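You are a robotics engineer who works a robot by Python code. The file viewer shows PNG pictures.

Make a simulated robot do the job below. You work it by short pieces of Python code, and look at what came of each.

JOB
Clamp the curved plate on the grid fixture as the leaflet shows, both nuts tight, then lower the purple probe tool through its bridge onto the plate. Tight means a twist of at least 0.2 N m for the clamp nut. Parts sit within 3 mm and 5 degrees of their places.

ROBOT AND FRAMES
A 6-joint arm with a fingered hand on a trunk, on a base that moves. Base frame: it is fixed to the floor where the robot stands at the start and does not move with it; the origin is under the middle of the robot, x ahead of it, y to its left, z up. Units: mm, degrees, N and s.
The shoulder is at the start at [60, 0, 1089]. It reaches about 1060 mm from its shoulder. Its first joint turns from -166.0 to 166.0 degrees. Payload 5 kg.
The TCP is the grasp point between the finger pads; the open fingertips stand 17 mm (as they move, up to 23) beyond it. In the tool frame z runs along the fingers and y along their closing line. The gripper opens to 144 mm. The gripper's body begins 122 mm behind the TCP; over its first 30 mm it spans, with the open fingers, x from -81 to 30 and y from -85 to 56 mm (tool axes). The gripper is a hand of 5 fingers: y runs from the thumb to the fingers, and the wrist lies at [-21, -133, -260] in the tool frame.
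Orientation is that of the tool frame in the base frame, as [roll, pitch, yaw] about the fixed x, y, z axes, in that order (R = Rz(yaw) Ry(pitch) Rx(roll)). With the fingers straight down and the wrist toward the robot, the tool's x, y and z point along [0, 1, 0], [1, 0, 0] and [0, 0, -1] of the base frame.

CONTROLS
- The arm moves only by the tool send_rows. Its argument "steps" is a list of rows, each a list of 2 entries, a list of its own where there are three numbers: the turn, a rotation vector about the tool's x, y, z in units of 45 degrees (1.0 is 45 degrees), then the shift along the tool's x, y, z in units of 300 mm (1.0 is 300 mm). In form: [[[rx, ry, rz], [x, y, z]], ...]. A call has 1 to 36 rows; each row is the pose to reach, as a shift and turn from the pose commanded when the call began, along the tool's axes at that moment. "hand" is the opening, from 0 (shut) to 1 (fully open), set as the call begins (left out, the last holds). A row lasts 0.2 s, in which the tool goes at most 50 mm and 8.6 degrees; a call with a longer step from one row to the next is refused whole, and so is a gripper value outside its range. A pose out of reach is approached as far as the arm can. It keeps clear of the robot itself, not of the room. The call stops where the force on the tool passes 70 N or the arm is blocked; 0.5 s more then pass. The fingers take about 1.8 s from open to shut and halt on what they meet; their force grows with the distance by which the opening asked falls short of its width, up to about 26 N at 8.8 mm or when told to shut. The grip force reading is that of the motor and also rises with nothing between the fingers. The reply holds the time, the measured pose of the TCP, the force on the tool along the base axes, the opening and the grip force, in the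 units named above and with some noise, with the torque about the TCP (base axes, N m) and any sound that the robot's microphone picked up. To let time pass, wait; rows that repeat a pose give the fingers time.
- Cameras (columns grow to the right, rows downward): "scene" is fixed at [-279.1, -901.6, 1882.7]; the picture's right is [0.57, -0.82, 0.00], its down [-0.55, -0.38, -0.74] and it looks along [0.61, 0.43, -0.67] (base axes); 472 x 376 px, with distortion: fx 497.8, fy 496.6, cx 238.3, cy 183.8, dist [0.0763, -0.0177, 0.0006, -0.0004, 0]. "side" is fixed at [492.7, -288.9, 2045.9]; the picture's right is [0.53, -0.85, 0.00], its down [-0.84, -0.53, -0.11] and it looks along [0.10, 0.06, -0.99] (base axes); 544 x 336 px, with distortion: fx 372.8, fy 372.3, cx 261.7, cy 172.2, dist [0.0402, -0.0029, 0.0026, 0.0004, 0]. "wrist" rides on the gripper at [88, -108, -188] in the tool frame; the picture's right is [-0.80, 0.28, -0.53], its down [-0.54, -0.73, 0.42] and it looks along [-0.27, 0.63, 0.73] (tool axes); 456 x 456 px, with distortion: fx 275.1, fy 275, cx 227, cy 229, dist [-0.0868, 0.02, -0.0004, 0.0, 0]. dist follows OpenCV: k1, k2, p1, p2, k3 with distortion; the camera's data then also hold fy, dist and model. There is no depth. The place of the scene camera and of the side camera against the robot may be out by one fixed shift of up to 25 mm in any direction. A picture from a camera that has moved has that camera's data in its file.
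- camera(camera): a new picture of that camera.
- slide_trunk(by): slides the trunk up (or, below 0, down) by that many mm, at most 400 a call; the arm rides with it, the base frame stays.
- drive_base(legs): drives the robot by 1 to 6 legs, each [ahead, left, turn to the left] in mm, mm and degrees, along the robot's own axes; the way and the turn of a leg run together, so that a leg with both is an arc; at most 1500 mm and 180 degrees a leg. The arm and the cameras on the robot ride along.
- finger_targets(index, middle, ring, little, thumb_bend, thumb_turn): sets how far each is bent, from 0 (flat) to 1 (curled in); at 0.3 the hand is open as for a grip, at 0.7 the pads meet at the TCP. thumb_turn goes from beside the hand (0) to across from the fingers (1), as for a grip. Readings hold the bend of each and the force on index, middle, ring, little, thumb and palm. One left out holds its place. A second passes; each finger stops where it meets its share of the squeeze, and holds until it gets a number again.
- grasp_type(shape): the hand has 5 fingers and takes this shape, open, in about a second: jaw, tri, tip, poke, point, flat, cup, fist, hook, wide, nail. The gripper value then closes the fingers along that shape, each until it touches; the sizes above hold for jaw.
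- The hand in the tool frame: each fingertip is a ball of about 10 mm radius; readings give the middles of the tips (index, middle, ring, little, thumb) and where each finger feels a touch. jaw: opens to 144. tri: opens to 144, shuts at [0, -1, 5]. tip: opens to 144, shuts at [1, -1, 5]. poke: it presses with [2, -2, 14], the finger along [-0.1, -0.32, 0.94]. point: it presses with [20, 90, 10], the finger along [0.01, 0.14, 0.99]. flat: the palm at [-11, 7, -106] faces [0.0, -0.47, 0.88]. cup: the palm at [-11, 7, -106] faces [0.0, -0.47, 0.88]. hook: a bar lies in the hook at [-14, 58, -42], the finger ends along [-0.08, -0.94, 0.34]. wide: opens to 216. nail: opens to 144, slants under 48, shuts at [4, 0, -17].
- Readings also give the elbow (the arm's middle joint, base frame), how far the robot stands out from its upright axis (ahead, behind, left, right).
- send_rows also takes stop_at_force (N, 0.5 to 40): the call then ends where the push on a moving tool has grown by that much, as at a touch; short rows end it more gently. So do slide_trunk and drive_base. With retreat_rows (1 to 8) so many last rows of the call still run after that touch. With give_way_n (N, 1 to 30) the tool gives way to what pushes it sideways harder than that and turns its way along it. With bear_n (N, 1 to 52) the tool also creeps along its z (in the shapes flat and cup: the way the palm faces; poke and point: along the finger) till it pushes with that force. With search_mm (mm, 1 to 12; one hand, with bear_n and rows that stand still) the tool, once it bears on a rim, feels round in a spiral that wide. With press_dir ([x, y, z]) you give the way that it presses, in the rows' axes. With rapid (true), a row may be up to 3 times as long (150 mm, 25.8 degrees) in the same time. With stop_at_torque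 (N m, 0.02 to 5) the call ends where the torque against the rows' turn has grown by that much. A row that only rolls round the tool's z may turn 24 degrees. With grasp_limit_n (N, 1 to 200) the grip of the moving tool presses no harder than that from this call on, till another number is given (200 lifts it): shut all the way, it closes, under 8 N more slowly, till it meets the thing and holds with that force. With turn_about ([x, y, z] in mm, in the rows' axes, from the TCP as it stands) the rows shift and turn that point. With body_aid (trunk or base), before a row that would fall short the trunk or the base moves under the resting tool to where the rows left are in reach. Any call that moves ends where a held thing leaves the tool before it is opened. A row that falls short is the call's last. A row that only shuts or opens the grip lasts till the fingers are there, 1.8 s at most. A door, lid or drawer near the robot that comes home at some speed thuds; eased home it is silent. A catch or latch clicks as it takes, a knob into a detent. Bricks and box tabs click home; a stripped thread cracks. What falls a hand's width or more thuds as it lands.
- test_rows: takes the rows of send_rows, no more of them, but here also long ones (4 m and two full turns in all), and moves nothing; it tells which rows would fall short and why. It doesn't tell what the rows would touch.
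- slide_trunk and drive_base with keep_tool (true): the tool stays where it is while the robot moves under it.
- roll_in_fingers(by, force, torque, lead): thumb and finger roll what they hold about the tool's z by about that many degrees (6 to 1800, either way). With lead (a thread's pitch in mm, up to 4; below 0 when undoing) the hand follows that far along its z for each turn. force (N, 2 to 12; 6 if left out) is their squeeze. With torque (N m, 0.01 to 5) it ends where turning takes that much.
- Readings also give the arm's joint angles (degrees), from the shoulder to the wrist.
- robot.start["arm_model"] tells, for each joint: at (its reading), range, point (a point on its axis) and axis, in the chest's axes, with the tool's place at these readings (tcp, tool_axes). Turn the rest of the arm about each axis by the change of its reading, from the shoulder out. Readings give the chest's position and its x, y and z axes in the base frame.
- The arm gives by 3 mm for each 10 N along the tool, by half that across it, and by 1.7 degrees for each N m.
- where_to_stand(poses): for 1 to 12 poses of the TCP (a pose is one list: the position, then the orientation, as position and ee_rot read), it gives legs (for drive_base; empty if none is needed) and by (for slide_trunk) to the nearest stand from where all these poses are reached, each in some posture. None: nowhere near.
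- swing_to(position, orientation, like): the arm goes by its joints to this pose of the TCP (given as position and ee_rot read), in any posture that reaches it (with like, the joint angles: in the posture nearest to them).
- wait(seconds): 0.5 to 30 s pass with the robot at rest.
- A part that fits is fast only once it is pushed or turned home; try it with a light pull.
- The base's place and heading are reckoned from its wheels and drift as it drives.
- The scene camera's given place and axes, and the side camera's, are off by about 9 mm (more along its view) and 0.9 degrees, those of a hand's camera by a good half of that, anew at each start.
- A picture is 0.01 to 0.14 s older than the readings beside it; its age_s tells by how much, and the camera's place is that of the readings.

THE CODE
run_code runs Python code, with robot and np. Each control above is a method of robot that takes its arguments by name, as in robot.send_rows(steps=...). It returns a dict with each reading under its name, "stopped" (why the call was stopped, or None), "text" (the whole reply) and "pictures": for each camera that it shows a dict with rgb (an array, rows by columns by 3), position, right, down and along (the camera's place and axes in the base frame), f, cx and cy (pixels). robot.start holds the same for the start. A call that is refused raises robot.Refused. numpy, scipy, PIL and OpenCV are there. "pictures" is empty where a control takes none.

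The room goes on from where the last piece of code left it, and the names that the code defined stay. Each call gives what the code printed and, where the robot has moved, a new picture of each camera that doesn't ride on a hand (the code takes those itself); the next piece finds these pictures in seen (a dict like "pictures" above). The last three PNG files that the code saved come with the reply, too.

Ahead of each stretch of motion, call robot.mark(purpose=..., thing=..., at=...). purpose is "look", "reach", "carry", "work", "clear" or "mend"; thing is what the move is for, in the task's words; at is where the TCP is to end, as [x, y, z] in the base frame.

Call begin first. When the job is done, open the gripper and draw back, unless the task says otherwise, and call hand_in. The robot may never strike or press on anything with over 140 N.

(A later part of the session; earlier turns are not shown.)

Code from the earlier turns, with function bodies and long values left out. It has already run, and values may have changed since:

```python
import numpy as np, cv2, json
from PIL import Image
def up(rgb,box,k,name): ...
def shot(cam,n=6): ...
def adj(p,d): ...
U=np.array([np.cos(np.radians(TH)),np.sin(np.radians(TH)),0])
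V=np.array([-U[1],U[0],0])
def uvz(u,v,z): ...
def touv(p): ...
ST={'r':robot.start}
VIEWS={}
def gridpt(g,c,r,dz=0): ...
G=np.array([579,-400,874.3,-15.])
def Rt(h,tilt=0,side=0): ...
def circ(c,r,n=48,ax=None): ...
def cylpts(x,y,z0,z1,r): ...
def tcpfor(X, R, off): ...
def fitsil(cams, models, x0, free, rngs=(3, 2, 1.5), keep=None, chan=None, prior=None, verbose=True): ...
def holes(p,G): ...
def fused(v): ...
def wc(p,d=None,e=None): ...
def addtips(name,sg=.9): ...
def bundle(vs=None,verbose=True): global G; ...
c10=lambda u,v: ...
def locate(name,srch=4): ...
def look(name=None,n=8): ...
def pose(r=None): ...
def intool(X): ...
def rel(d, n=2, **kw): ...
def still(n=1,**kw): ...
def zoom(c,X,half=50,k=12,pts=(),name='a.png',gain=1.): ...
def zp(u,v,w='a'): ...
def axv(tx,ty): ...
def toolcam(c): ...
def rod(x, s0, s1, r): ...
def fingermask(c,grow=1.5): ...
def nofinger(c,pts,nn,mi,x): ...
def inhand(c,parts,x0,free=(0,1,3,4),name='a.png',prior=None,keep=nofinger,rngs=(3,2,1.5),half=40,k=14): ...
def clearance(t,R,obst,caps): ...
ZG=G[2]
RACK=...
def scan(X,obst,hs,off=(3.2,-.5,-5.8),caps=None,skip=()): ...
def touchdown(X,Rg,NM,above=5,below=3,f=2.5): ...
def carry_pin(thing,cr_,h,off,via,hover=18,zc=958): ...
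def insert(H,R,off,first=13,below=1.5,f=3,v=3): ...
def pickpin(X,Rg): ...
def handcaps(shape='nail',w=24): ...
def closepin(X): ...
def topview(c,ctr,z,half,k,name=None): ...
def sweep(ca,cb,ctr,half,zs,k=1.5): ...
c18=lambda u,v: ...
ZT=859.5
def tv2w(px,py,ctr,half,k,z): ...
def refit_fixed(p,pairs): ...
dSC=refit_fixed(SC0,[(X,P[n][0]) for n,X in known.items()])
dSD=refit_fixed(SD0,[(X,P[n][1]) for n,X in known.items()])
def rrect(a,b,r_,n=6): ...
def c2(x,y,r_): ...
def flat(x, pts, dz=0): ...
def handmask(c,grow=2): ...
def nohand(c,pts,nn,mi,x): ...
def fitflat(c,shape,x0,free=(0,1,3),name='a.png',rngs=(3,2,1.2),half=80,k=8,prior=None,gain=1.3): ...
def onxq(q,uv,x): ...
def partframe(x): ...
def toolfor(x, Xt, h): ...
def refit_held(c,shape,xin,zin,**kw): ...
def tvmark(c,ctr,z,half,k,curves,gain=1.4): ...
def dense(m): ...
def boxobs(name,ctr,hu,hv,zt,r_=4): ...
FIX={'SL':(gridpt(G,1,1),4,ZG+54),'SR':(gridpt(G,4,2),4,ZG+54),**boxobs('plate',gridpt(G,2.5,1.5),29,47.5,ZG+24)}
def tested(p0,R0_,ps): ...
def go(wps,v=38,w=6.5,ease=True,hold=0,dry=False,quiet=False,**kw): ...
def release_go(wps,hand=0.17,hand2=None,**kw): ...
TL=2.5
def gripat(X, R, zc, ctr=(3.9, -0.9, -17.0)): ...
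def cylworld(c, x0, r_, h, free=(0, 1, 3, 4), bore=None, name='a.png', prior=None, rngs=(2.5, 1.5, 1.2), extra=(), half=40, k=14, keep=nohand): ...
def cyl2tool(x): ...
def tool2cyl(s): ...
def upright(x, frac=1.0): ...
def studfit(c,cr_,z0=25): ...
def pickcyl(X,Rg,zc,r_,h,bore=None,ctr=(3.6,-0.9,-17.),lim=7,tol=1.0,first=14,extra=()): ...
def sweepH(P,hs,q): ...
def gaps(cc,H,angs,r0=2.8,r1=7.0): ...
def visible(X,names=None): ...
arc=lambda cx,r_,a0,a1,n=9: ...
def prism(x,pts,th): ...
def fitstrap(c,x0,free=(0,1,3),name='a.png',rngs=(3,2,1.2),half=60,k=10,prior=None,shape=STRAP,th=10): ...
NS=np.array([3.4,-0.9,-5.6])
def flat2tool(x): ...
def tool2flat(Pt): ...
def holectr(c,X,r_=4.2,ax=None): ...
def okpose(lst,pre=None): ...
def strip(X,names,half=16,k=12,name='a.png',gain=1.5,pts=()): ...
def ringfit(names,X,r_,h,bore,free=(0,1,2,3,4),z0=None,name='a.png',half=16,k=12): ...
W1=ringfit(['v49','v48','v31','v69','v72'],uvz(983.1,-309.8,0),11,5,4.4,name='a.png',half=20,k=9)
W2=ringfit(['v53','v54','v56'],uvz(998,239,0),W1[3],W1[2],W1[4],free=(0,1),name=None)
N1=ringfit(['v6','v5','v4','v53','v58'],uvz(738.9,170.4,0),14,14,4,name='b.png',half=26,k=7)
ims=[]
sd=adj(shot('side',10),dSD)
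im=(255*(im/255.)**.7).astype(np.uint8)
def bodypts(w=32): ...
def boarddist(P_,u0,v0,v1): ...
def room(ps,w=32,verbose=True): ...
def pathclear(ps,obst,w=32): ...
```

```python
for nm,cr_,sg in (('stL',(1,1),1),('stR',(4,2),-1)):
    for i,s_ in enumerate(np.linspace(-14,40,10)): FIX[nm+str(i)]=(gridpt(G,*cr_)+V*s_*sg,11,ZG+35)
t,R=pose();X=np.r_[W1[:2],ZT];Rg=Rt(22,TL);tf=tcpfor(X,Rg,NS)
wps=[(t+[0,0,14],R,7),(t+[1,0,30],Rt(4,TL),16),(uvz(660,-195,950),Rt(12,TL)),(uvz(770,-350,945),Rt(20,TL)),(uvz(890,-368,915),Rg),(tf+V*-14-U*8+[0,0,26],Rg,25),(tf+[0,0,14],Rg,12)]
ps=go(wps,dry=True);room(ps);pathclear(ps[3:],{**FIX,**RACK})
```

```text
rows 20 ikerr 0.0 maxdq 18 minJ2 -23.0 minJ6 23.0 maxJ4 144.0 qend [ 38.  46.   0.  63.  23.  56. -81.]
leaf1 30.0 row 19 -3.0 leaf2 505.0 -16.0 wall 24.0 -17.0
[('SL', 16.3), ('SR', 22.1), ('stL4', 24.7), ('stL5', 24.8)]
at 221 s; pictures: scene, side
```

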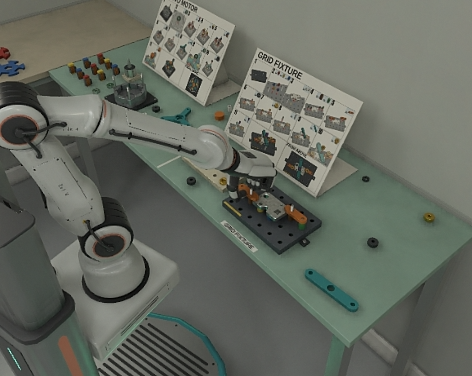

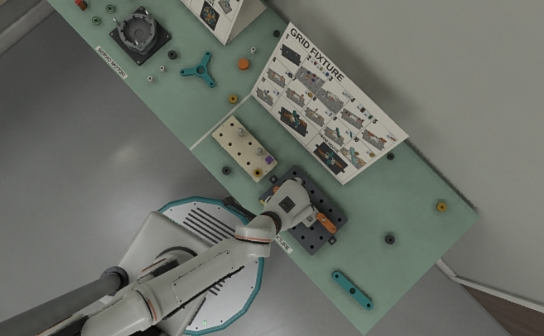

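```python
ST['thing']='second orange strap';ST['next']='black washer'
r=release_go(wps,hand=0.225)
c=look();print(r['fingertips']);up(c['rgb'],(0,0,456,456),2,'c.png')
x=cylworld(c,[*X,0,0],11,4.8,(0,1),4.3,rngs=(4,2.5,1.2));print(x[:3]-X)
```

```text
rows 20 ikerr 0.0 maxdq 18 minJ2 -23.0 minJ6 23.0 maxJ4 144.0 qend [ 38.  46.   0.  63.  23.  56. -81.]
t 223.0 pos [574.1, -328.7, 899.6] rot [177.4, 0.4, 74.3] F [0.0, 0.2, 1.0] T [-0.03, -0.02, -0.01] w 33.5 gf 0.2 stop None
    mean force: [-0.08, -0.02, 0.04]
    finger forces: [0.0, 0.6, 0.0, 0.0, 0.0, 0.0]
    touch: [-, [-12.3, 2.3, -33.8], -, -, -]
    joints allow a turn about the tool's z of: [0.0, 0.0]
t 228.0 pos [866.8, -557.6, 867.1] rot [177.6, 0.0, 97.0] F [0.5, -0.5, 0.1] T [0.0, 0.01, 0.01] w 33.4 gf 0.1 stop None
    finger forces: [0.0, 0.0, 0.0, 0.1, 0.1, 0.0]
    joints allow a turn about the tool's z of: [30.0, -30.0]
v84 lm 0 holes 0 e [0. 0. 0. 0. 0. 0.] med 0 tcp [ 867.1 -558.4  867.7] [177.61   0.05  96.97]
[[3.4, 27.5, -16.2], [-13.0, -5.4, -66.7], [-36.0, -9.4, -79.2], [-51.7, -12.2, -88.0], [2.9, -26.2, -17.4]]
  fit n 166 med 0.15
  cyl [ 866.21 -554.41  859.5     0.      0.  ] in tool [ 4.11 -0.77  8.19]
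[-0.35641648 -0.5860209   0.        ]
at 228 s; pictures: scene, side, c.png, a.png
```

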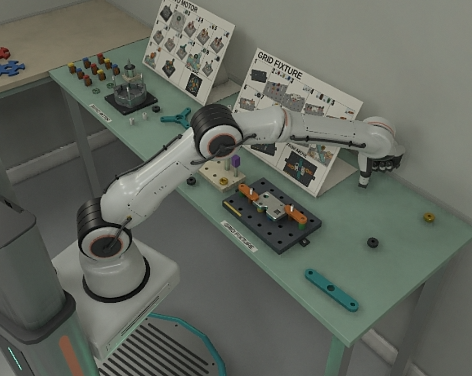

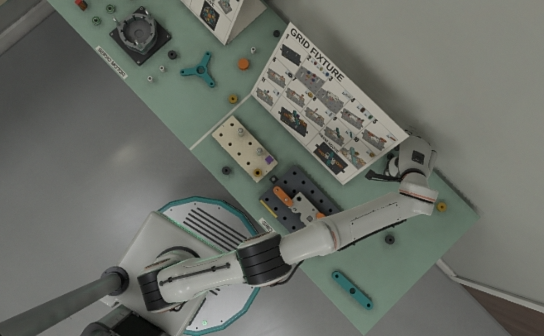

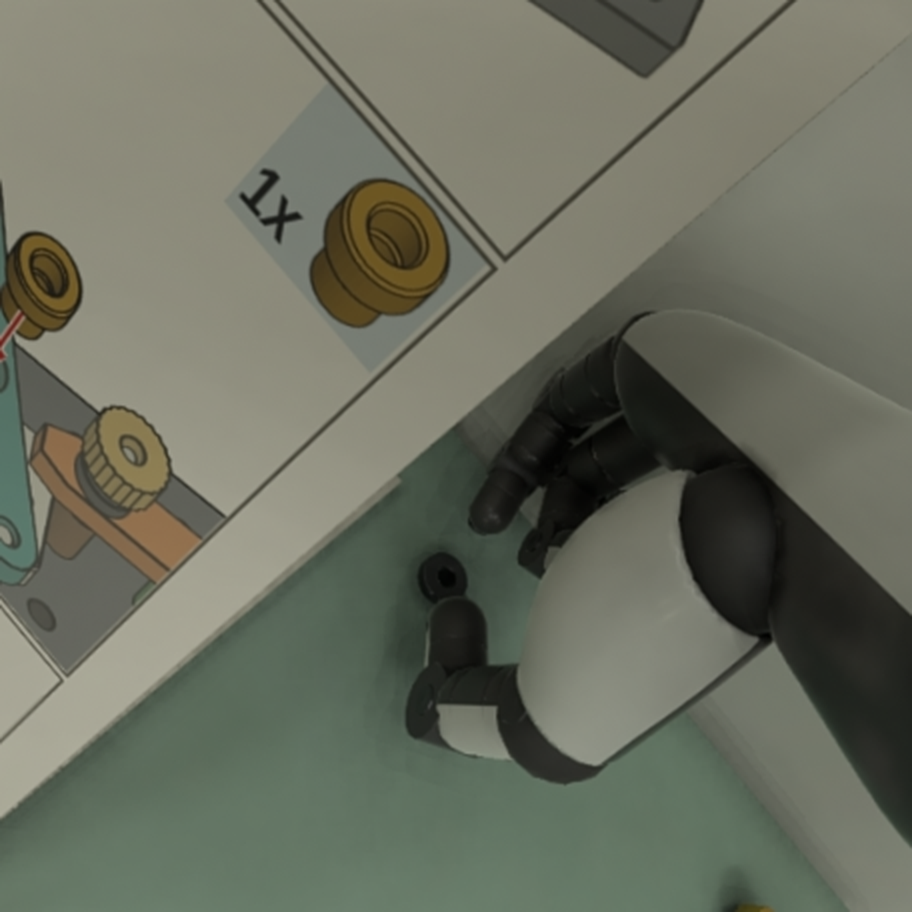

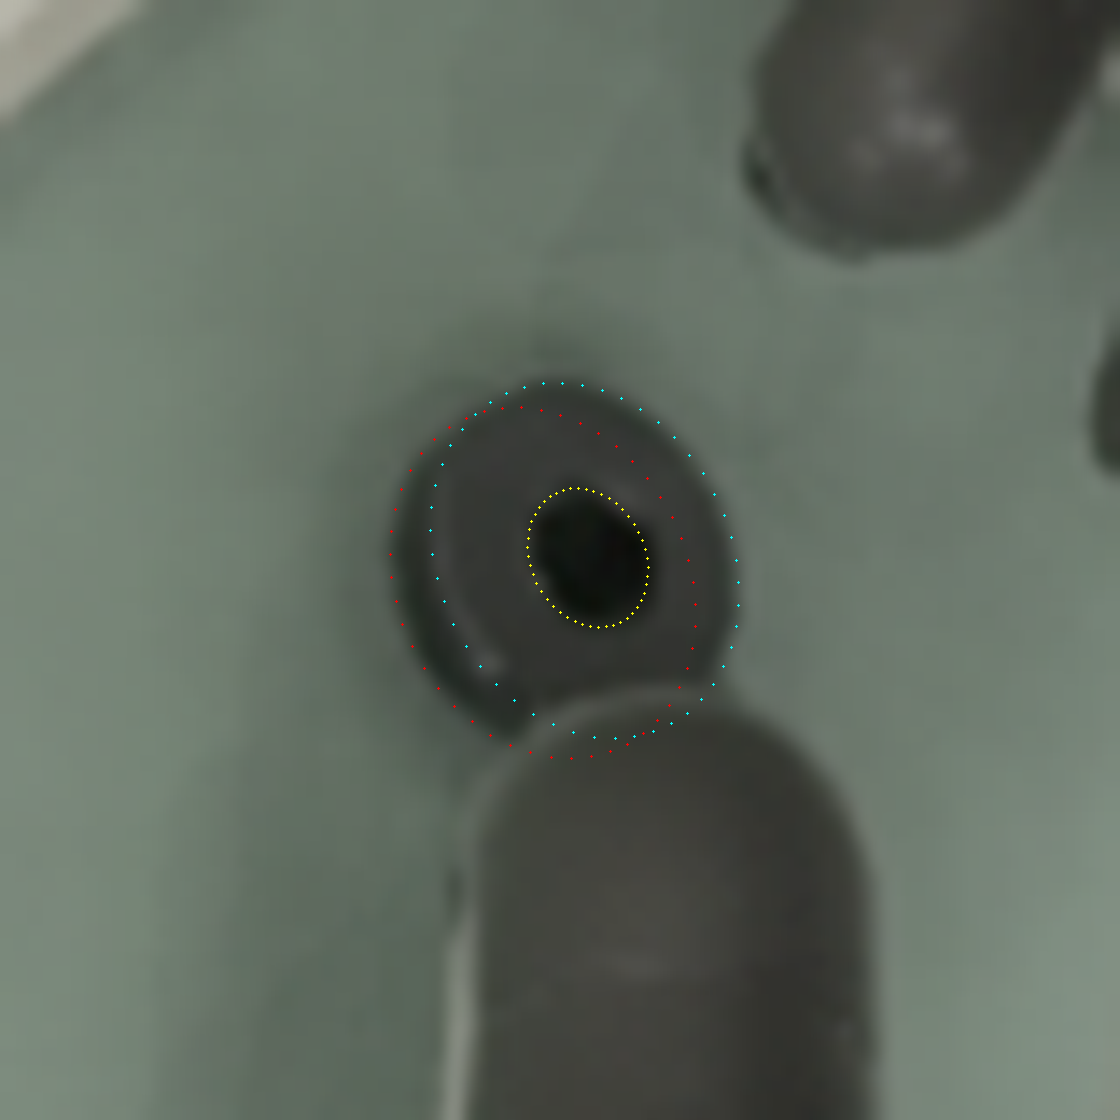

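```python
X=x[:3].copy()
r=touchdown(X,Rg,NS,above=6,below=3,f=2.5)
c=look();x=cylworld(c,[*X,0,0],11,4.8,(0,1),4.3,name='b.png');o=intool(x[:3]);print(o)
assert r['stopped'] and -7.5<o[2]<-3 and abs(o[1]+.9)<2.5 and abs(o[0]-3.4)<1.5
r=still(1,hand=0,grasp_limit_n=5,bear_n=3)
c=look();print(r['fingertips']);x=cylworld(c,x,11,4.8,(0,1),4.3)
```

```text
t 229.7 pos [869.1, -557.4, 855.3] rot [177.6, 0.1, 96.9] F [-1.1, -0.7, 1.4] T [0.02, 0.06, 0.02] w 33.4 gf 0.1 stop stopped in row 5: the force on the tool changed by as much as was asked; the commanded pose now lies on the row's line, as far along as the tool got
    finger forces: [0.0, 0.0, 0.0, 0.0, 1.3, 0.0]
    touch: [-, -, -, -, [3.3, -27.6, -7.4]]
    joints allow a turn about the tool's z of: [30.0, -30.0]
    stopped in row 5: the force on the tool changed by as much as was asked; the commanded pose now lies on the row's line, as far along as the tool got
v85 lm 0 holes 0 e [0. 0. 0. 0. 0. 0.] med 0 tcp [ 869.6 -557.3  854.8] [177.61   0.06  96.96]
  fit n 174 med 0.15
  cyl [ 867.92 -554.32  859.5     0.      0.  ] in tool [ 3.17 -1.08 -4.77]
[ 3.17317169 -1.08456591 -4.76780406]
t 231.3 pos [867.9, -558.3, 854.6] rot [177.5, 0.1, 97.0] F [-0.3, 0.7, 3.4] T [0.01, 0.0, 0.04] w 13.9 gf 4.9 stop None
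    finger forces: [5.0, 0.0, 0.1, 0.0, 4.7, 0.1]
    touch: [[4.4, 9.7, -11.1], -, -, -, [2.1, -12.9, -9.1]]
    joints allow a turn about the tool's z of: [30.0, -30.0]
v86 lm 0 holes 0 e [0. 0. 0. 0. 0. 0.] med 0 tcp [ 867.6 -558.4  854.8] [177.55   0.15  96.98]
[[3.5, 16.2, -16.1], [-13.3, -5.0, -75.9], [-34.7, -8.6, -86.0], [-51.8, -11.0, -93.7], [2.7, -21.2, -18.1]]
  fit n 108 med 0.18
  cyl [ 865.38 -555.44  859.5     0.      0.  ] in tool [ 3.17 -1.7  -4.78]
at 231 s; pictures: scene, side, b.png, a.png
```

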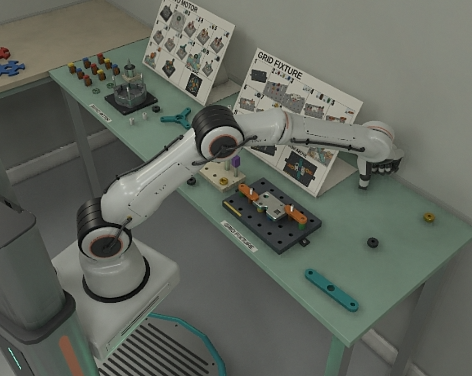

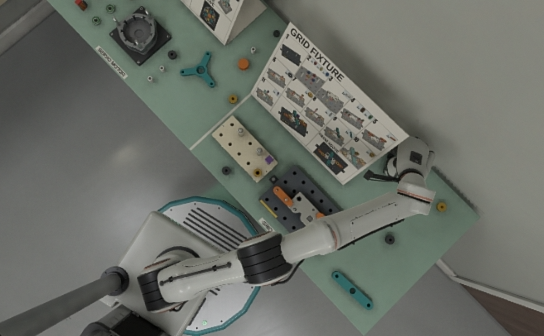

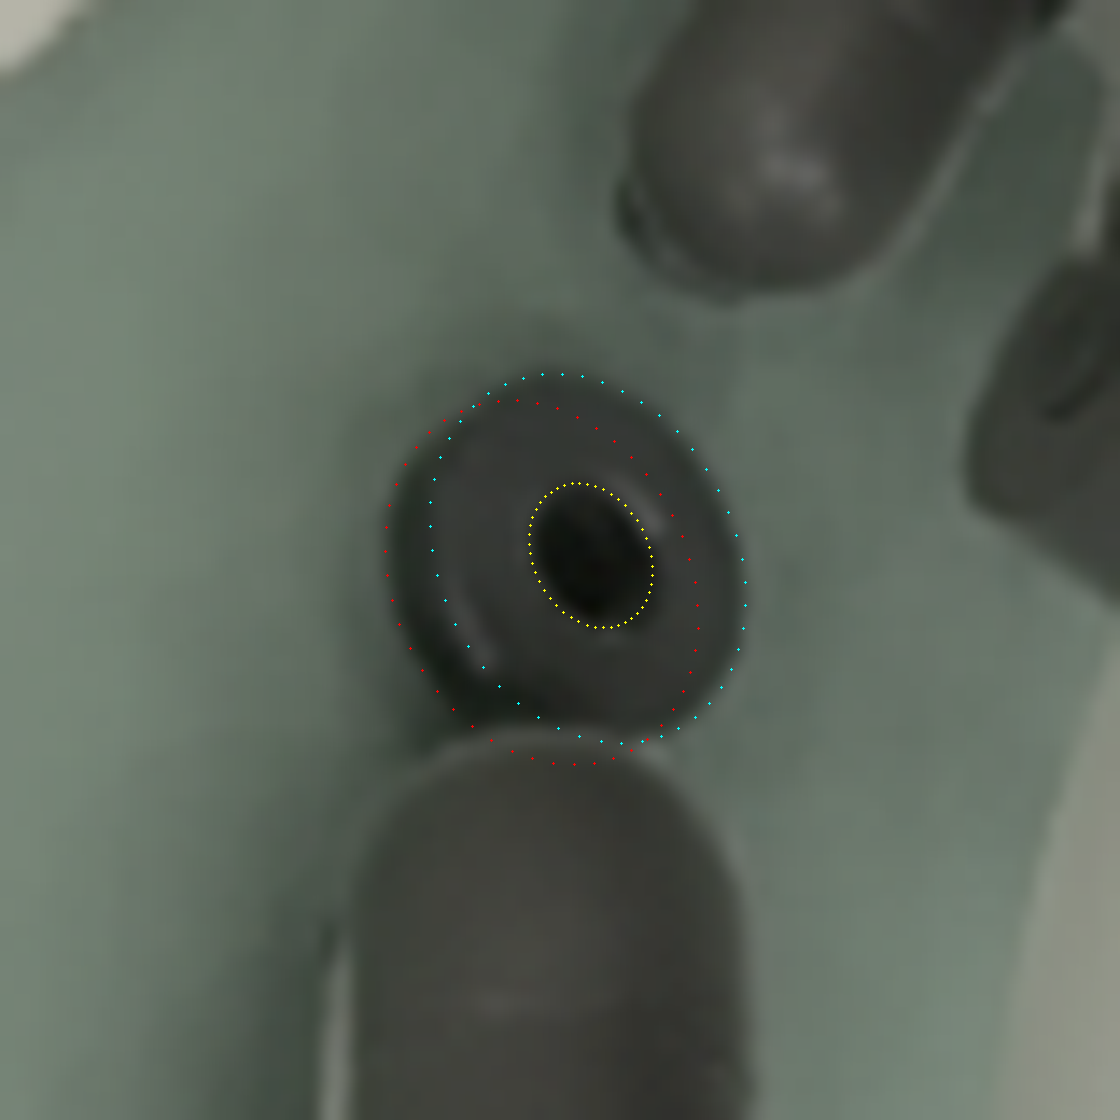

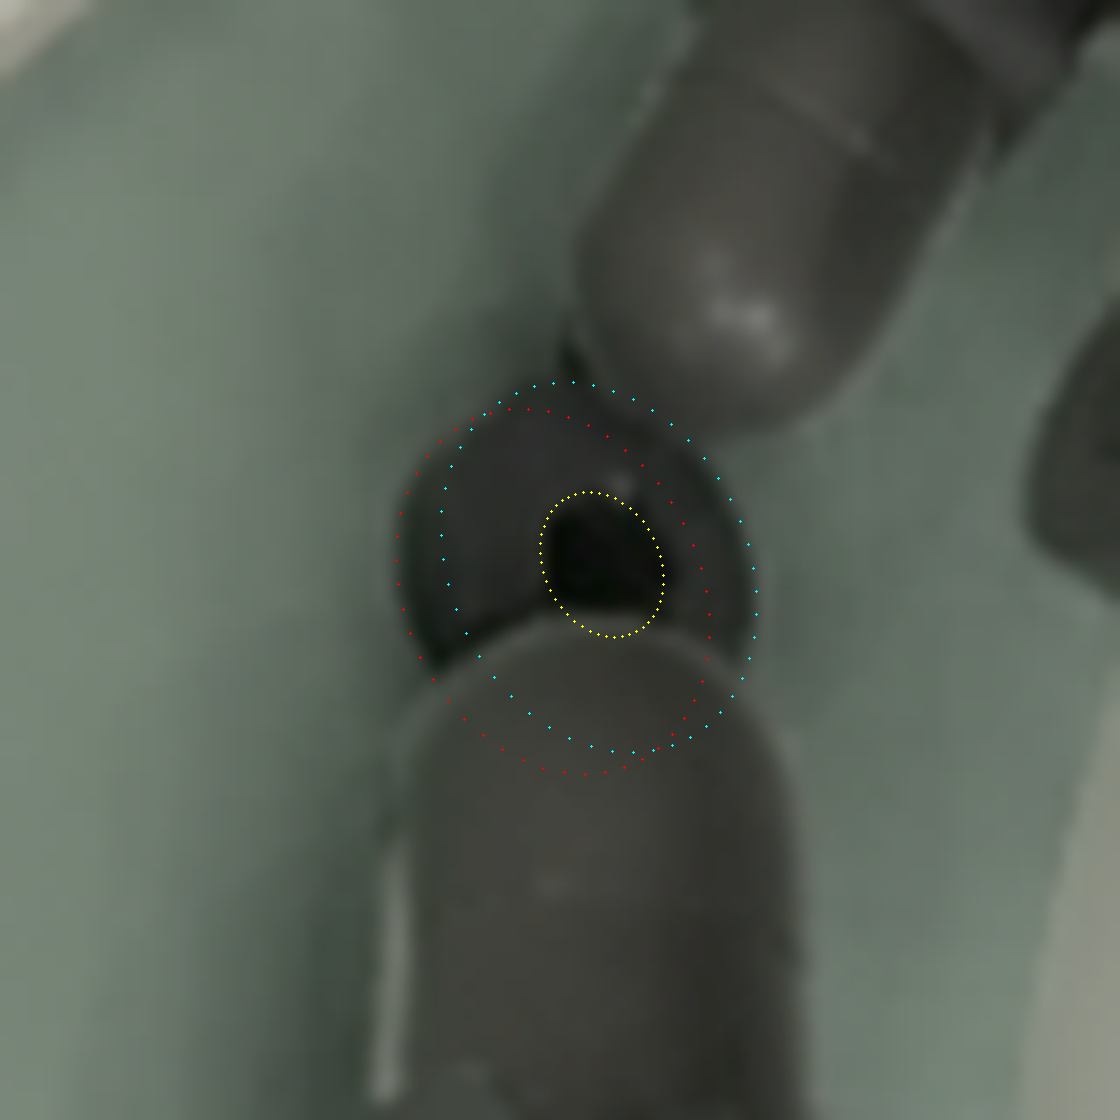

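```python
HELD=cyl2tool(x);S=gridpt(G,4,2,35);Rp=Rt(15,TL);tf=tcpfor(S,Rp,HELD[0])
robot.mark(purpose='carry',thing='black washer',at=list(map(float,tf)))
r=rel([0,0,16],2)
c=look();print(r['fingertips']);x=cylworld(c,tool2cyl(HELD),11,4.8,(0,1,3,4),4.3)
```

```text
t 232.2 pos [868.4, -557.1, 868.5] rot [177.5, 0.1, 97.0] F [0.5, -0.3, -1.3] T [0.0, 0.02, 0.02] w 12.8 gf 4.9 stop None
    finger forces: [3.6, 0.0, 0.0, 0.0, 3.5, 0.0]
    touch: [[3.3, 9.1, -7.2], -, -, -, [1.8, -12.7, -7.8]]
    joints allow a turn about the tool's z of: [30.0, -30.0]
v87 lm 0 holes 0 e [0. 0. 0. 0. 0. 0.] med 0 tcp [ 868.6 -557.1  868.4] [177.59   0.11  96.93]
[[4.4, 15.2, -16.1], [-12.6, -4.1, -81.1], [-34.9, -7.9, -90.3], [-52.8, -8.2, -98.9], [2.9, -20.1, -17.4]]
  fit n 99 med 0.15
  cyl [ 865.4  -553.34  873.14    3.69   -1.64] in tool [ 4.13 -2.53 -4.81]
at 232 s; pictures: scene, side, a.png
```

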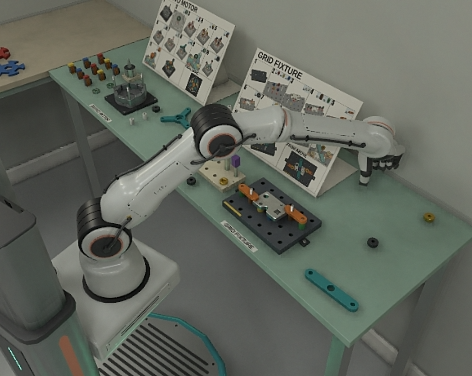

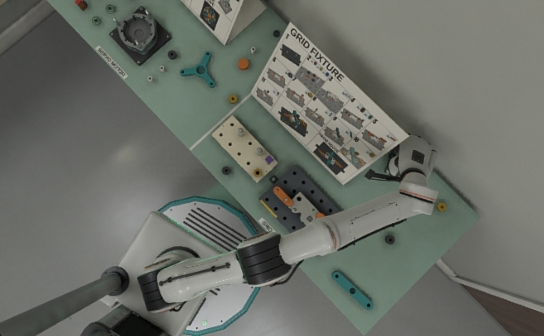

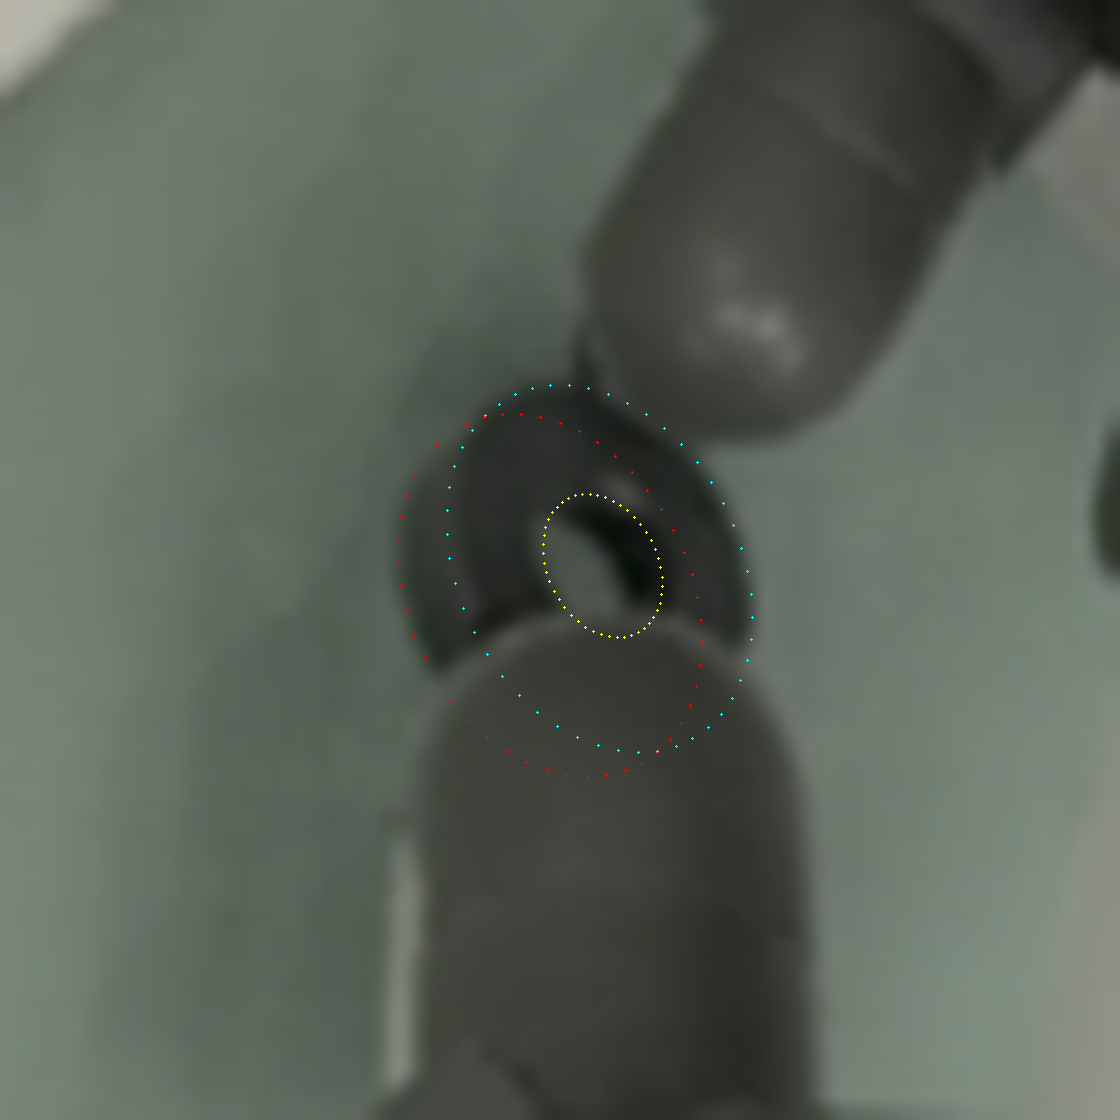

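```python
t,R=pose();x=tool2cyl(HELD);x[2]-=1.1
x=cylworld(c,x,11,4.8,(0,1),4.3,name=None);HELD=cyl2tool(x)
tf=tcpfor(S,Rp,HELD[0])
wps=[(t+V*-16-U*12+[0,0,12],R,12),(uvz(890,-368,915),R,32),(uvz(770,-345,948),Rt(18,TL)),(tf+[0,0,36],Rp,22),(tf+[0,0,26],Rp,8)]
ps=go(wps,dry=True);room(ps);pathclear(ps[:-3],FIX,13)
r=go(wps,quiet=True)
c=look();print(r['fingertips']);up(c['rgb'],(0,0,456,456),2,'c.png')
x0=tool2cyl(HELD);x=cylworld(c,x0,11,4.8,(0,1),4.3);print(x0[:3]-S,x[:3]-S)
```

```text
fit n 91 med 0.29
  cyl [ 866.14 -553.82  872.04    0.04   -0.03] in tool [ 3.57 -1.89 -3.69]
rows 16 ikerr 0.0 maxdq 9 minJ2 -4.0 minJ6 52.0 maxJ4 122.0 qend [ 53.  -3.   0. 122.  33.  52. -96.]
leaf1 31.0 row 0 -3.0 leaf2 577.0 -3.0 wall 23.0 -17.0
[('SR', 21.6), ('stR3', 39.1), ('stR4', 39.1), ('stR2', 39.2)]
t 236.4 pos [577.5, -466.5, 936.3] rot [177.4, -0.3, 90.2] F [-0.6, -0.7, -1.2] T [0.0, 0.03, -0.02] w 12.8 gf 4.7 stop None
    finger forces: [3.7, 0.1, 0.1, 0.1, 3.4, 0.0]
    touch: [[3.0, 8.6, -7.0], -, -, -, [2.4, -13.1, -7.2]]
    joints allow a turn about the tool's z of: [20.0, -80.0]
v88 lm 65 holes 11 e [-0.03 -1.2   0.41 -0.05  0.03  0.05] med 0.14 tcp [ 577.8 -467.3  936.7] [177.43  -0.19  90.21]
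[[4.4, 15.2, -16.1], [-12.2, -5.1, -80.9], [-34.9, -7.9, -90.3], [-52.8, -8.2, -98.9], [2.9, -20.1, -17.4]]
  fit n 96 med 0.22
  cyl [ 575.93 -463.65  940.28   -0.12   -0.34] in tool [ 3.65 -1.72 -3.68]
[-0.80253857  0.40918692 25.83900565] [-0.63001767  0.48817021 25.83900565]
at 236 s; pictures: scene, side, c.png, a.png
```

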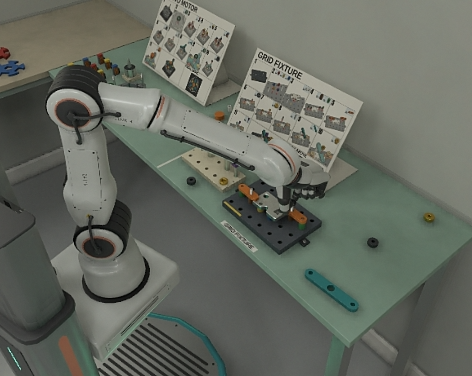

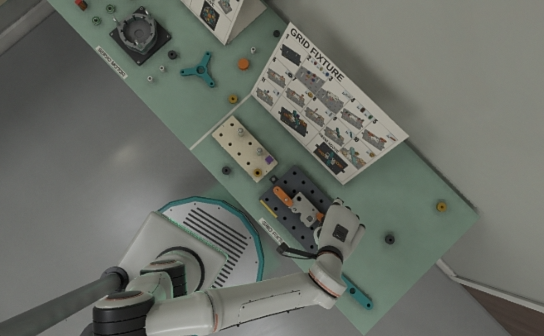

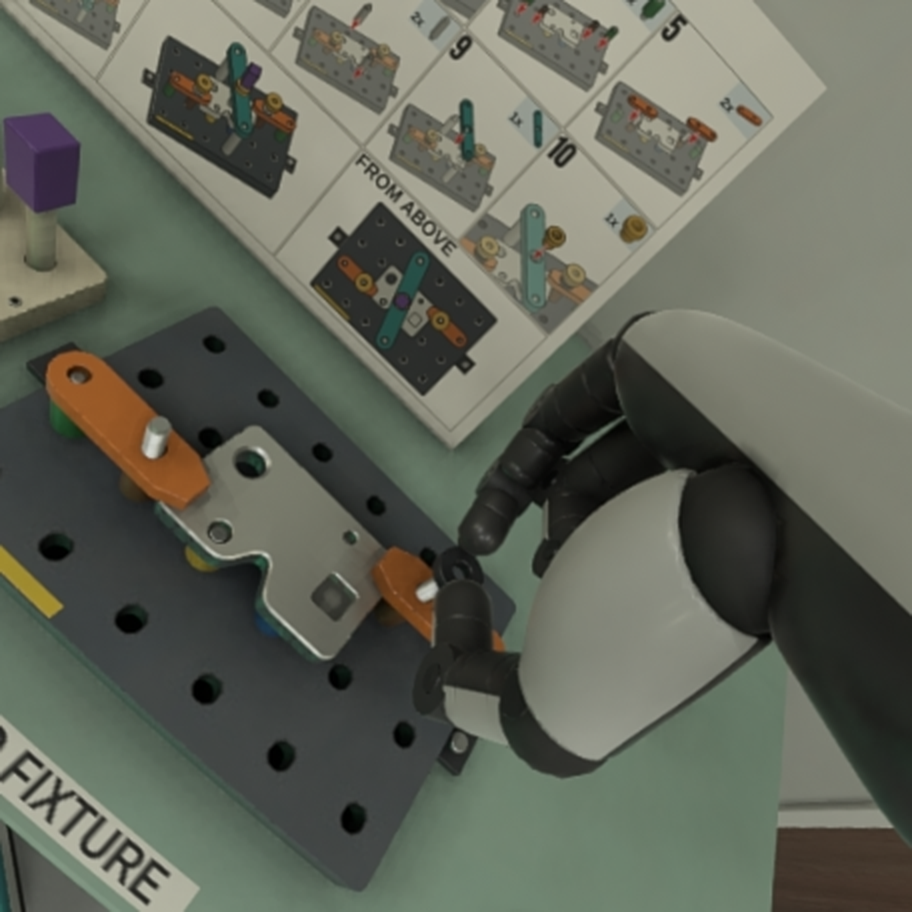

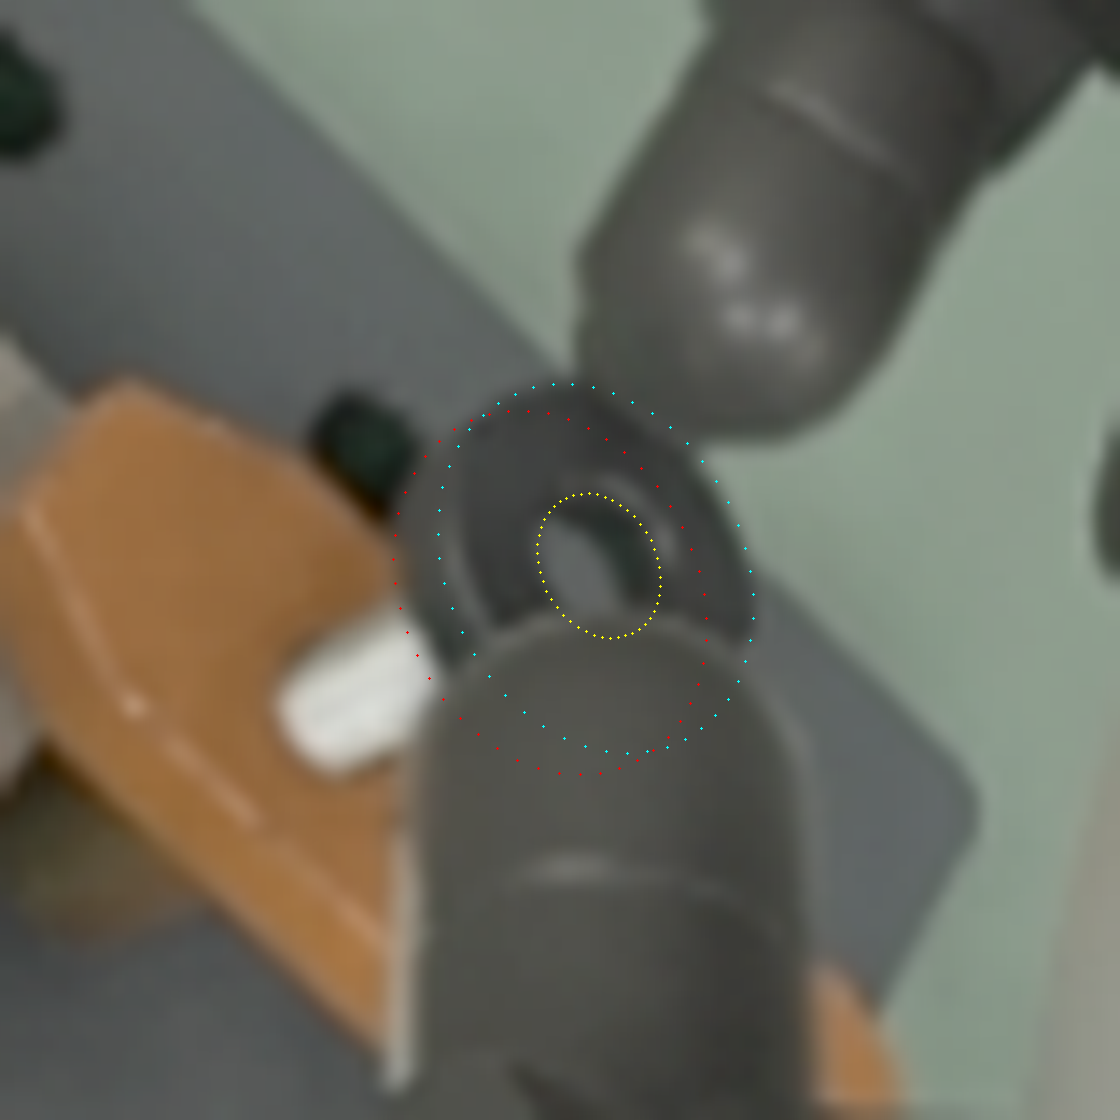

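```python
x2=cylworld(c,x,11,4.8,(0,1,3,4),4.3,name=None)
x=(x+x2)/2;HELD=cyl2tool(x);t,R=pose()
tf=tcpfor(S,R,HELD[0])
r=go([(tf+[0,0,21.5],R,2.2),(tf+[0,0,15],R,2.2),(tf+[0,0,-.8],R,4.5)],ease=False,stop_at_force=1.8,quiet=True)
c=look();x0=tool2cyl(HELD);print(x0[:3]-S);zoom(c,x0[:3],40,14,[circ(S+[0,0,4.8],11),circ(S,11)],'a.png',1.6)
```

```text
fit n 88 med 0.08
  cyl [ 575.73 -463.81  940.28    6.34    1.65] in tool [ 3.49 -1.93 -3.69]
t 239.0 pos [579.1, -469.6, 910.3] rot [177.4, -0.3, 90.2] F [1.1, 0.8, 0.7] T [0.0, -0.01, 0.02] w 12.9 gf 4.8 stop stopped in row 9: the force on the tool changed by as much as was asked; the commanded pose now lies on the row's line, as far along as the tool got
    finger forces: [5.4, 0.0, 0.0, 0.1, 3.8, 0.1]
    touch: [[2.9, 9.7, -7.6], -, -, -, [1.2, -13.3, -7.0]]
    joints allow a turn about the tool's z of: [20.0, -80.0]
    stopped in row 9: the force on the tool changed by as much as was asked; the commanded pose now lies on the row's line, as far along as the tool got
v89 lm 52 holes 11 e [-0.26  0.74  0.44 -0.04 -0.04  0.02] med 0.14 tcp [ 578.9 -468.7  910.7] [177.39  -0.2   90.21]
[ 0.32298839 -0.97187334 -0.10530737]
at 239 s; pictures: scene, side, a.png
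```

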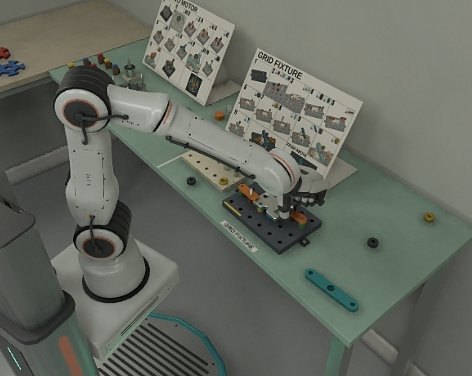

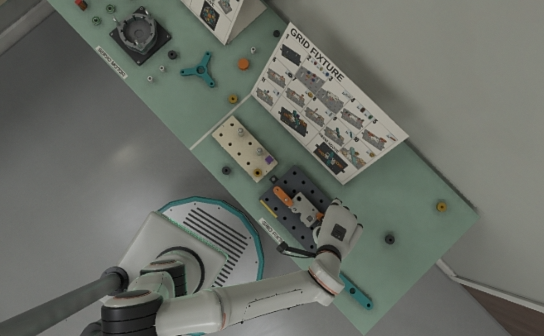

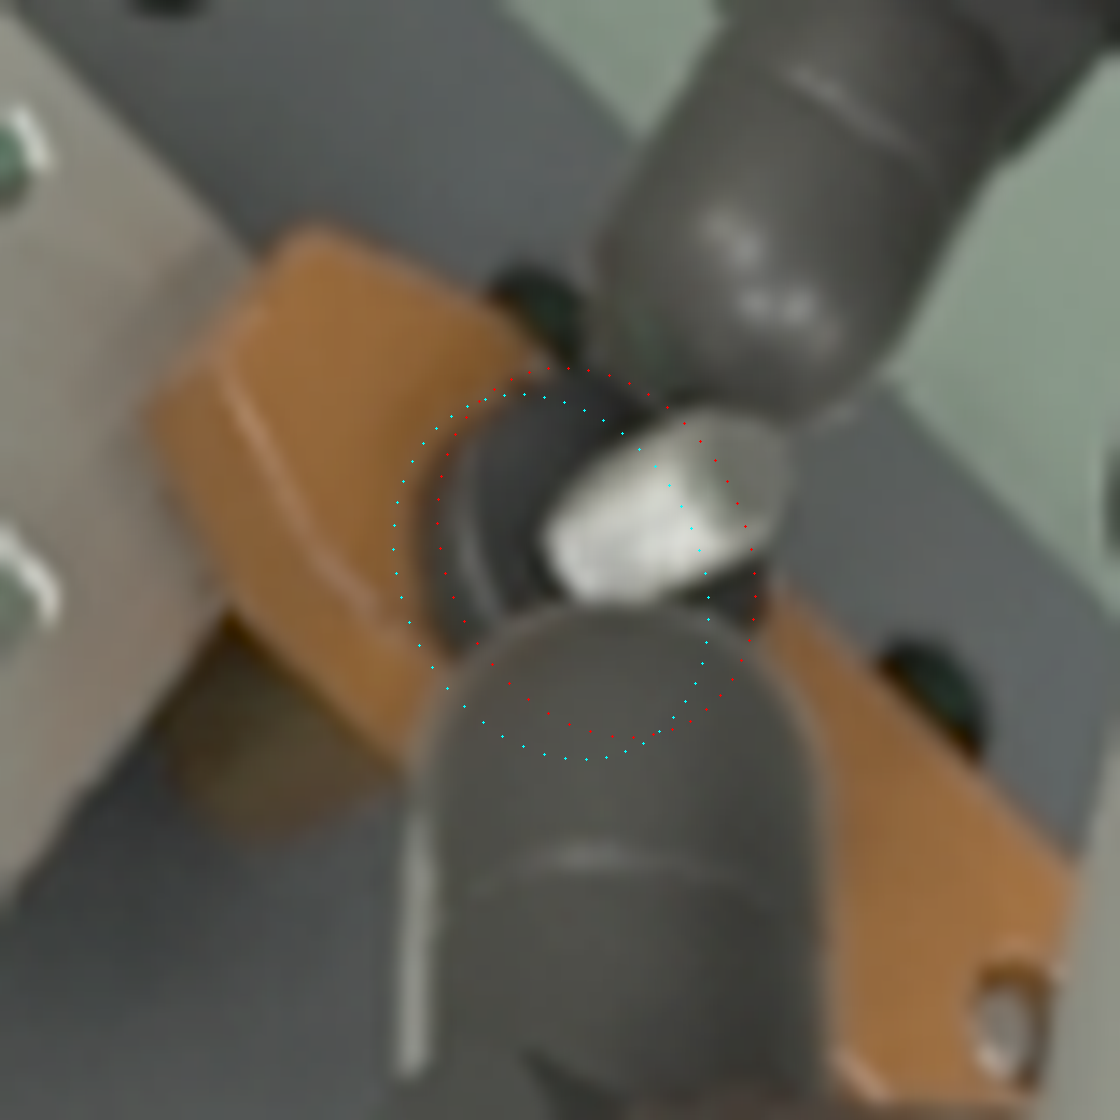

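```python
ctr=(900,250)
sd=adj(shot('side',10),dSD);sc=adj(shot('scene',10),dSC)
ims=[topview(cc,ctr,ZT,170,2) for cc in (sd,wc(VIEWS['v53']),wc(VIEWS['v58']))]
im=np.concatenate(ims,1).copy();im=(255*(im/255.)**.8).astype(np.uint8)
for u in range(750,1071,50): im[int((1070-u)*2),::6]=(255,0,0)
for j in range(3):
    for v_ in range(100,421,50): im[::6,j*680+int((420-v_)*2)]=(255,0,0)
Image.fromarray(im).save('a.png')
```

```text
at 239 s; pictures: none, as the robot has not moved
```

View /workdir/runs/start0/a.png

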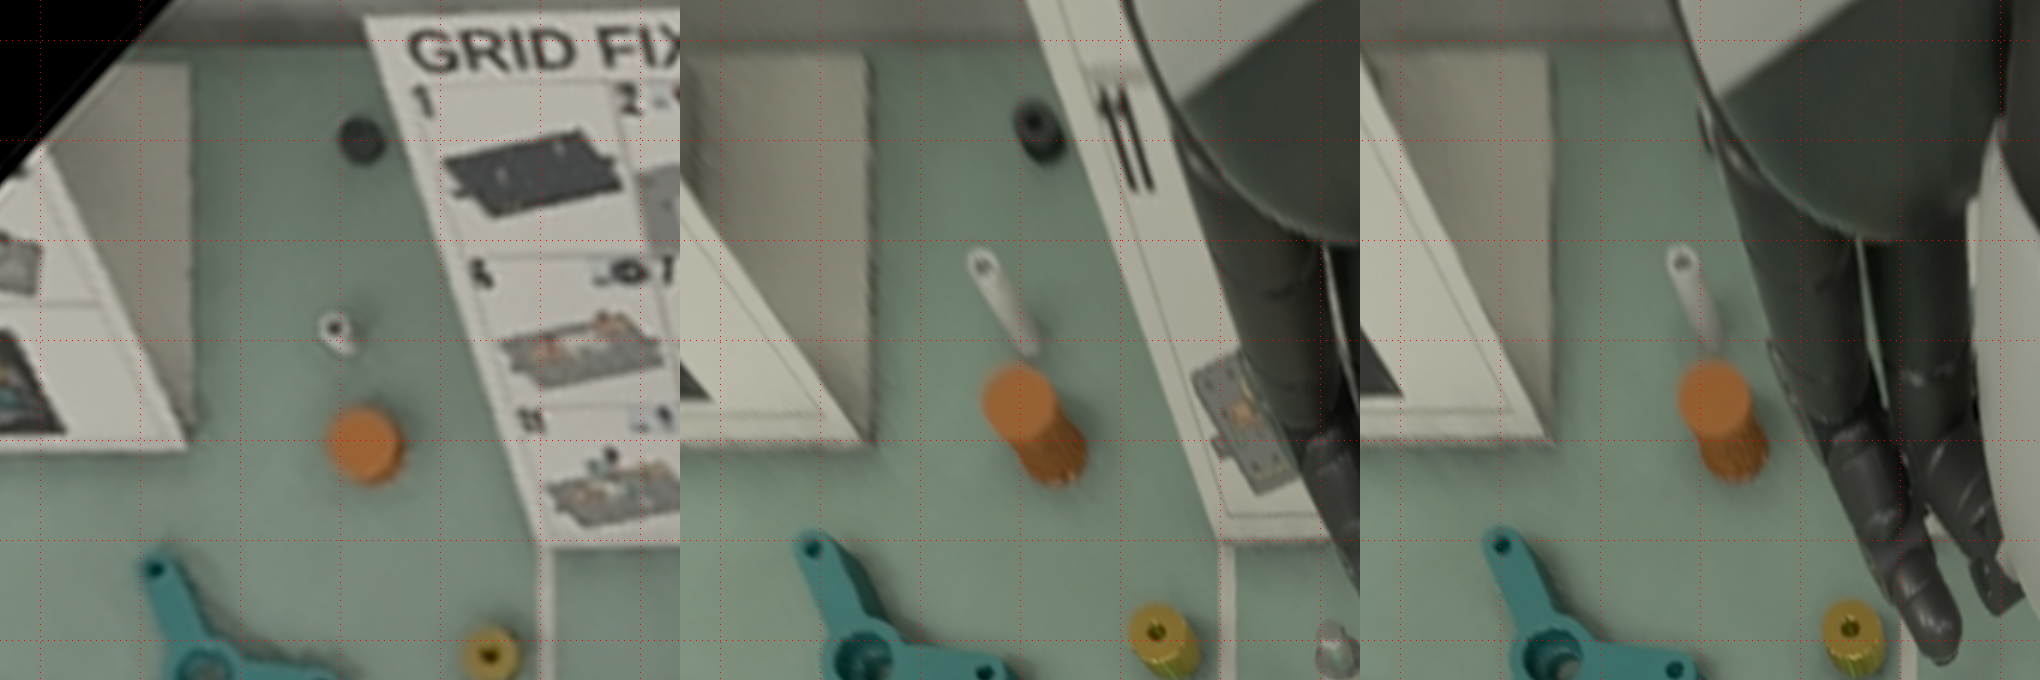

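```python
def room(ps,w=32,verbose=True):
    B_=bodypts(w);out=[]
    for t,R in ps:
        P_=np.c_[t+B_[:,:3]@R.T,B_[:,3]]
        d1=boarddist(P_,800,-269,151);d2=boarddist(P_,848,324,745);wl=1073-(P_[:,:3]@U+P_[:,3])
        out.append((d1.min(),d2.min(),wl.min(),d1.argmin()-len(B_),d2.argmin()-len(B_),wl.argmin()-len(B_)))
    out=np.array(out)
    if verbose: print('leaf1',out[:,0].min().round(),'row',out[:,0].argmin(),out[out[:,0].argmin(),3],'leaf2',out[:,1].min().round(),'row',out[:,1].argmin(),out[out[:,1].argmin(),4],'wall',out[:,2].min().round(),out[out[:,2].argmin(),5])
    return out
OTH={'tube':(uvz(898,249,ZT),7.5,ZT+26),'cap':(uvz(843,235,ZT),20,ZT+18),'nut1':(uvz(739,170,ZT),14,ZT+16)}
t,R=pose();X=np.r_[W2[:2],ZT]
for h in (-6,-3,0,3):
    Rg=Rt(h,TL);tf=tcpfor(X,Rg,[3,6.5,-5]);print(h);room([(tf,Rg),(tf+[0,0,20],Rg),(tf+[0,0,45],Rg)],44)
Rg=Rt(-1,TL);tf=tcpfor(X,Rg,[3,6.5,-5])
wps=[(t+[0,0,12],R,7),(np.r_[t[:2],945],R,25),(uvz(690,-180,972),Rt(15,TL)),(uvz(715,20,974),Rt(10,TL)),(uvz(770,215,940),Rt(2,TL)),(uvz(870,262,908),Rg),(uvz(950,254,900),Rg,30),(uvz(978,240,896),Rg,15)]
ps=go(wps,dry=True);o=room(ps,44);pathclear(ps[3:],{**FIX,**RACK,**OTH},44);print(o[-12:].round(),touv(tf))
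```

```text
-6
leaf1 15.0 row 2 -8.0 leaf2 21.0 row 0 -3.0 wall 9.0 -16.0
-3
leaf1 15.0 row 2 -8.0 leaf2 25.0 row 0 -3.0 wall 9.0 -16.0
0
leaf1 16.0 row 2 -8.0 leaf2 29.0 row 0 -3.0 wall 9.0 -16.0
3
leaf1 13.0 row 0 -6.0 leaf2 33.0 row 0 -3.0 wall 9.0 -16.0
rows 27 ikerr 0.0 maxdq 15 minJ2 -16.0 minJ6 31.0 maxJ4 129.0 qend [-14.  46.   0.  58. -41.  50.  32.]
leaf1 11.0 row 26 -8.0 leaf2 27.0 row 22 -11.0 wall 23.0 -16.0
[('tube', 20.9), ('probe', 30.9), ('SR', 31.5), ('cap', 36.9)]
[[ 58. 178. 263. -87. -87. -16.]
 [ 58. 144. 250. -87. -87. -16.]
 [ 54. 115. 232. -36. -87. -16.]
 [ 35.  85. 204. -21. -87. -16.]
 [ 25.  56. 168. -12. -81. -16.]
 [ 26.  40. 134. -12. -79. -16.]
 [ 27.  32. 103. -10. -11. -16.]
 [ 28.  27.  71.  -8. -11. -16.]
 [ 17.  35.  49.  -8. -11. -16.]
 [ 13.  44.  33.  -8.  -9. -16.]
 [ 12.  46.  25.  -8.  -9. -16.]
 [ 11.  48.  23.  -8.  -9. -16.]] [992.68373378 235.06938585 854.22123287]
at 239 s; pictures: scene, side
```

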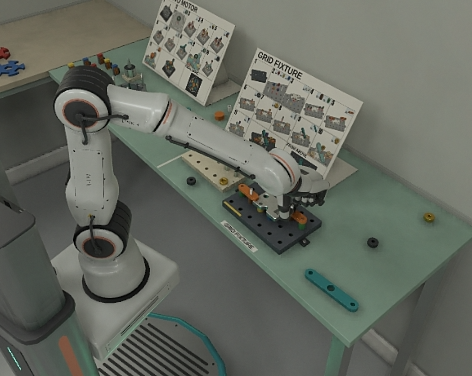

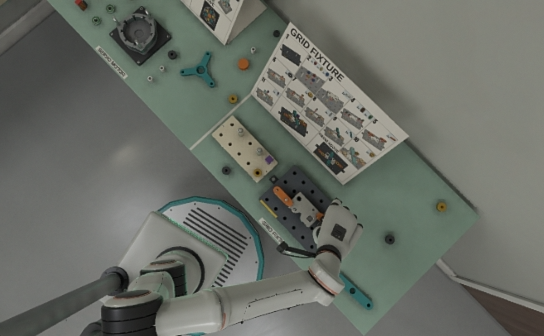

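```python
ST['thing']='black washer';ST['next']='second black washer'
wps[-1]=(uvz(976,243,897),Rg,15)
r=release_go(wps,hand=0.3)
c=look();print(r['fingertips']);up(c['rgb'],(0,0,456,456),2,'c.png')
x=cylworld(c,[*X,0,0],11,4.8,(0,1),4.3,rngs=(5,3,2,1.2));print(touv(x[:3]))
```

```text
rows 26 ikerr 0.0 maxdq 16 minJ2 -16.0 minJ6 31.0 maxJ4 129.0 qend [-15.  46.   0.  58. -41.  51.  32.]
t 240.6 pos [579.0, -469.6, 909.9] rot [177.4, -0.3, 90.2] F [-0.4, 0.0, -0.1] T [0.0, -0.04, -0.04] w 41.6 gf 0.1 stop None
    mean force: [0.07, 0.03, 0.6]
    finger forces: [0.0, 0.0, 0.0, 0.0, 0.1, 0.0]
    joints allow a turn about the tool's z of: [20.0, -80.0]
t 246.9 pos [1007.1, -19.1, 895.7] rot [177.6, 0.3, 73.7] F [-0.5, 0.6, 0.2] T [-0.06, 0.0, -0.01] w 41.6 gf 0.0 stop None
    finger forces: [0.0, 0.0, 0.0, 0.1, 0.0, 0.0]
    joints allow a turn about the tool's z of: [30.0, -70.0]
v90 lm 0 holes 0 e [0. 0. 0. 0. 0. 0.] med 0 tcp [1007.3  -19.4  895.5] [177.58   0.35  73.65]
[[1.5, 32.3, -15.8], [-12.4, -4.7, -66.9], [-35.6, -9.7, -78.4], [-52.2, -11.1, -87.2], [1.9, -32.8, -17.8]]
  fit n 156 med 0.19
  cyl [1023.65  -29.74  859.5     0.      0.  ] in tool [-5.07 17.09 36.77]
[996.46178047 236.21470824 859.5       ]
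at 247 s; pictures: scene, side, c.png, a.png
```

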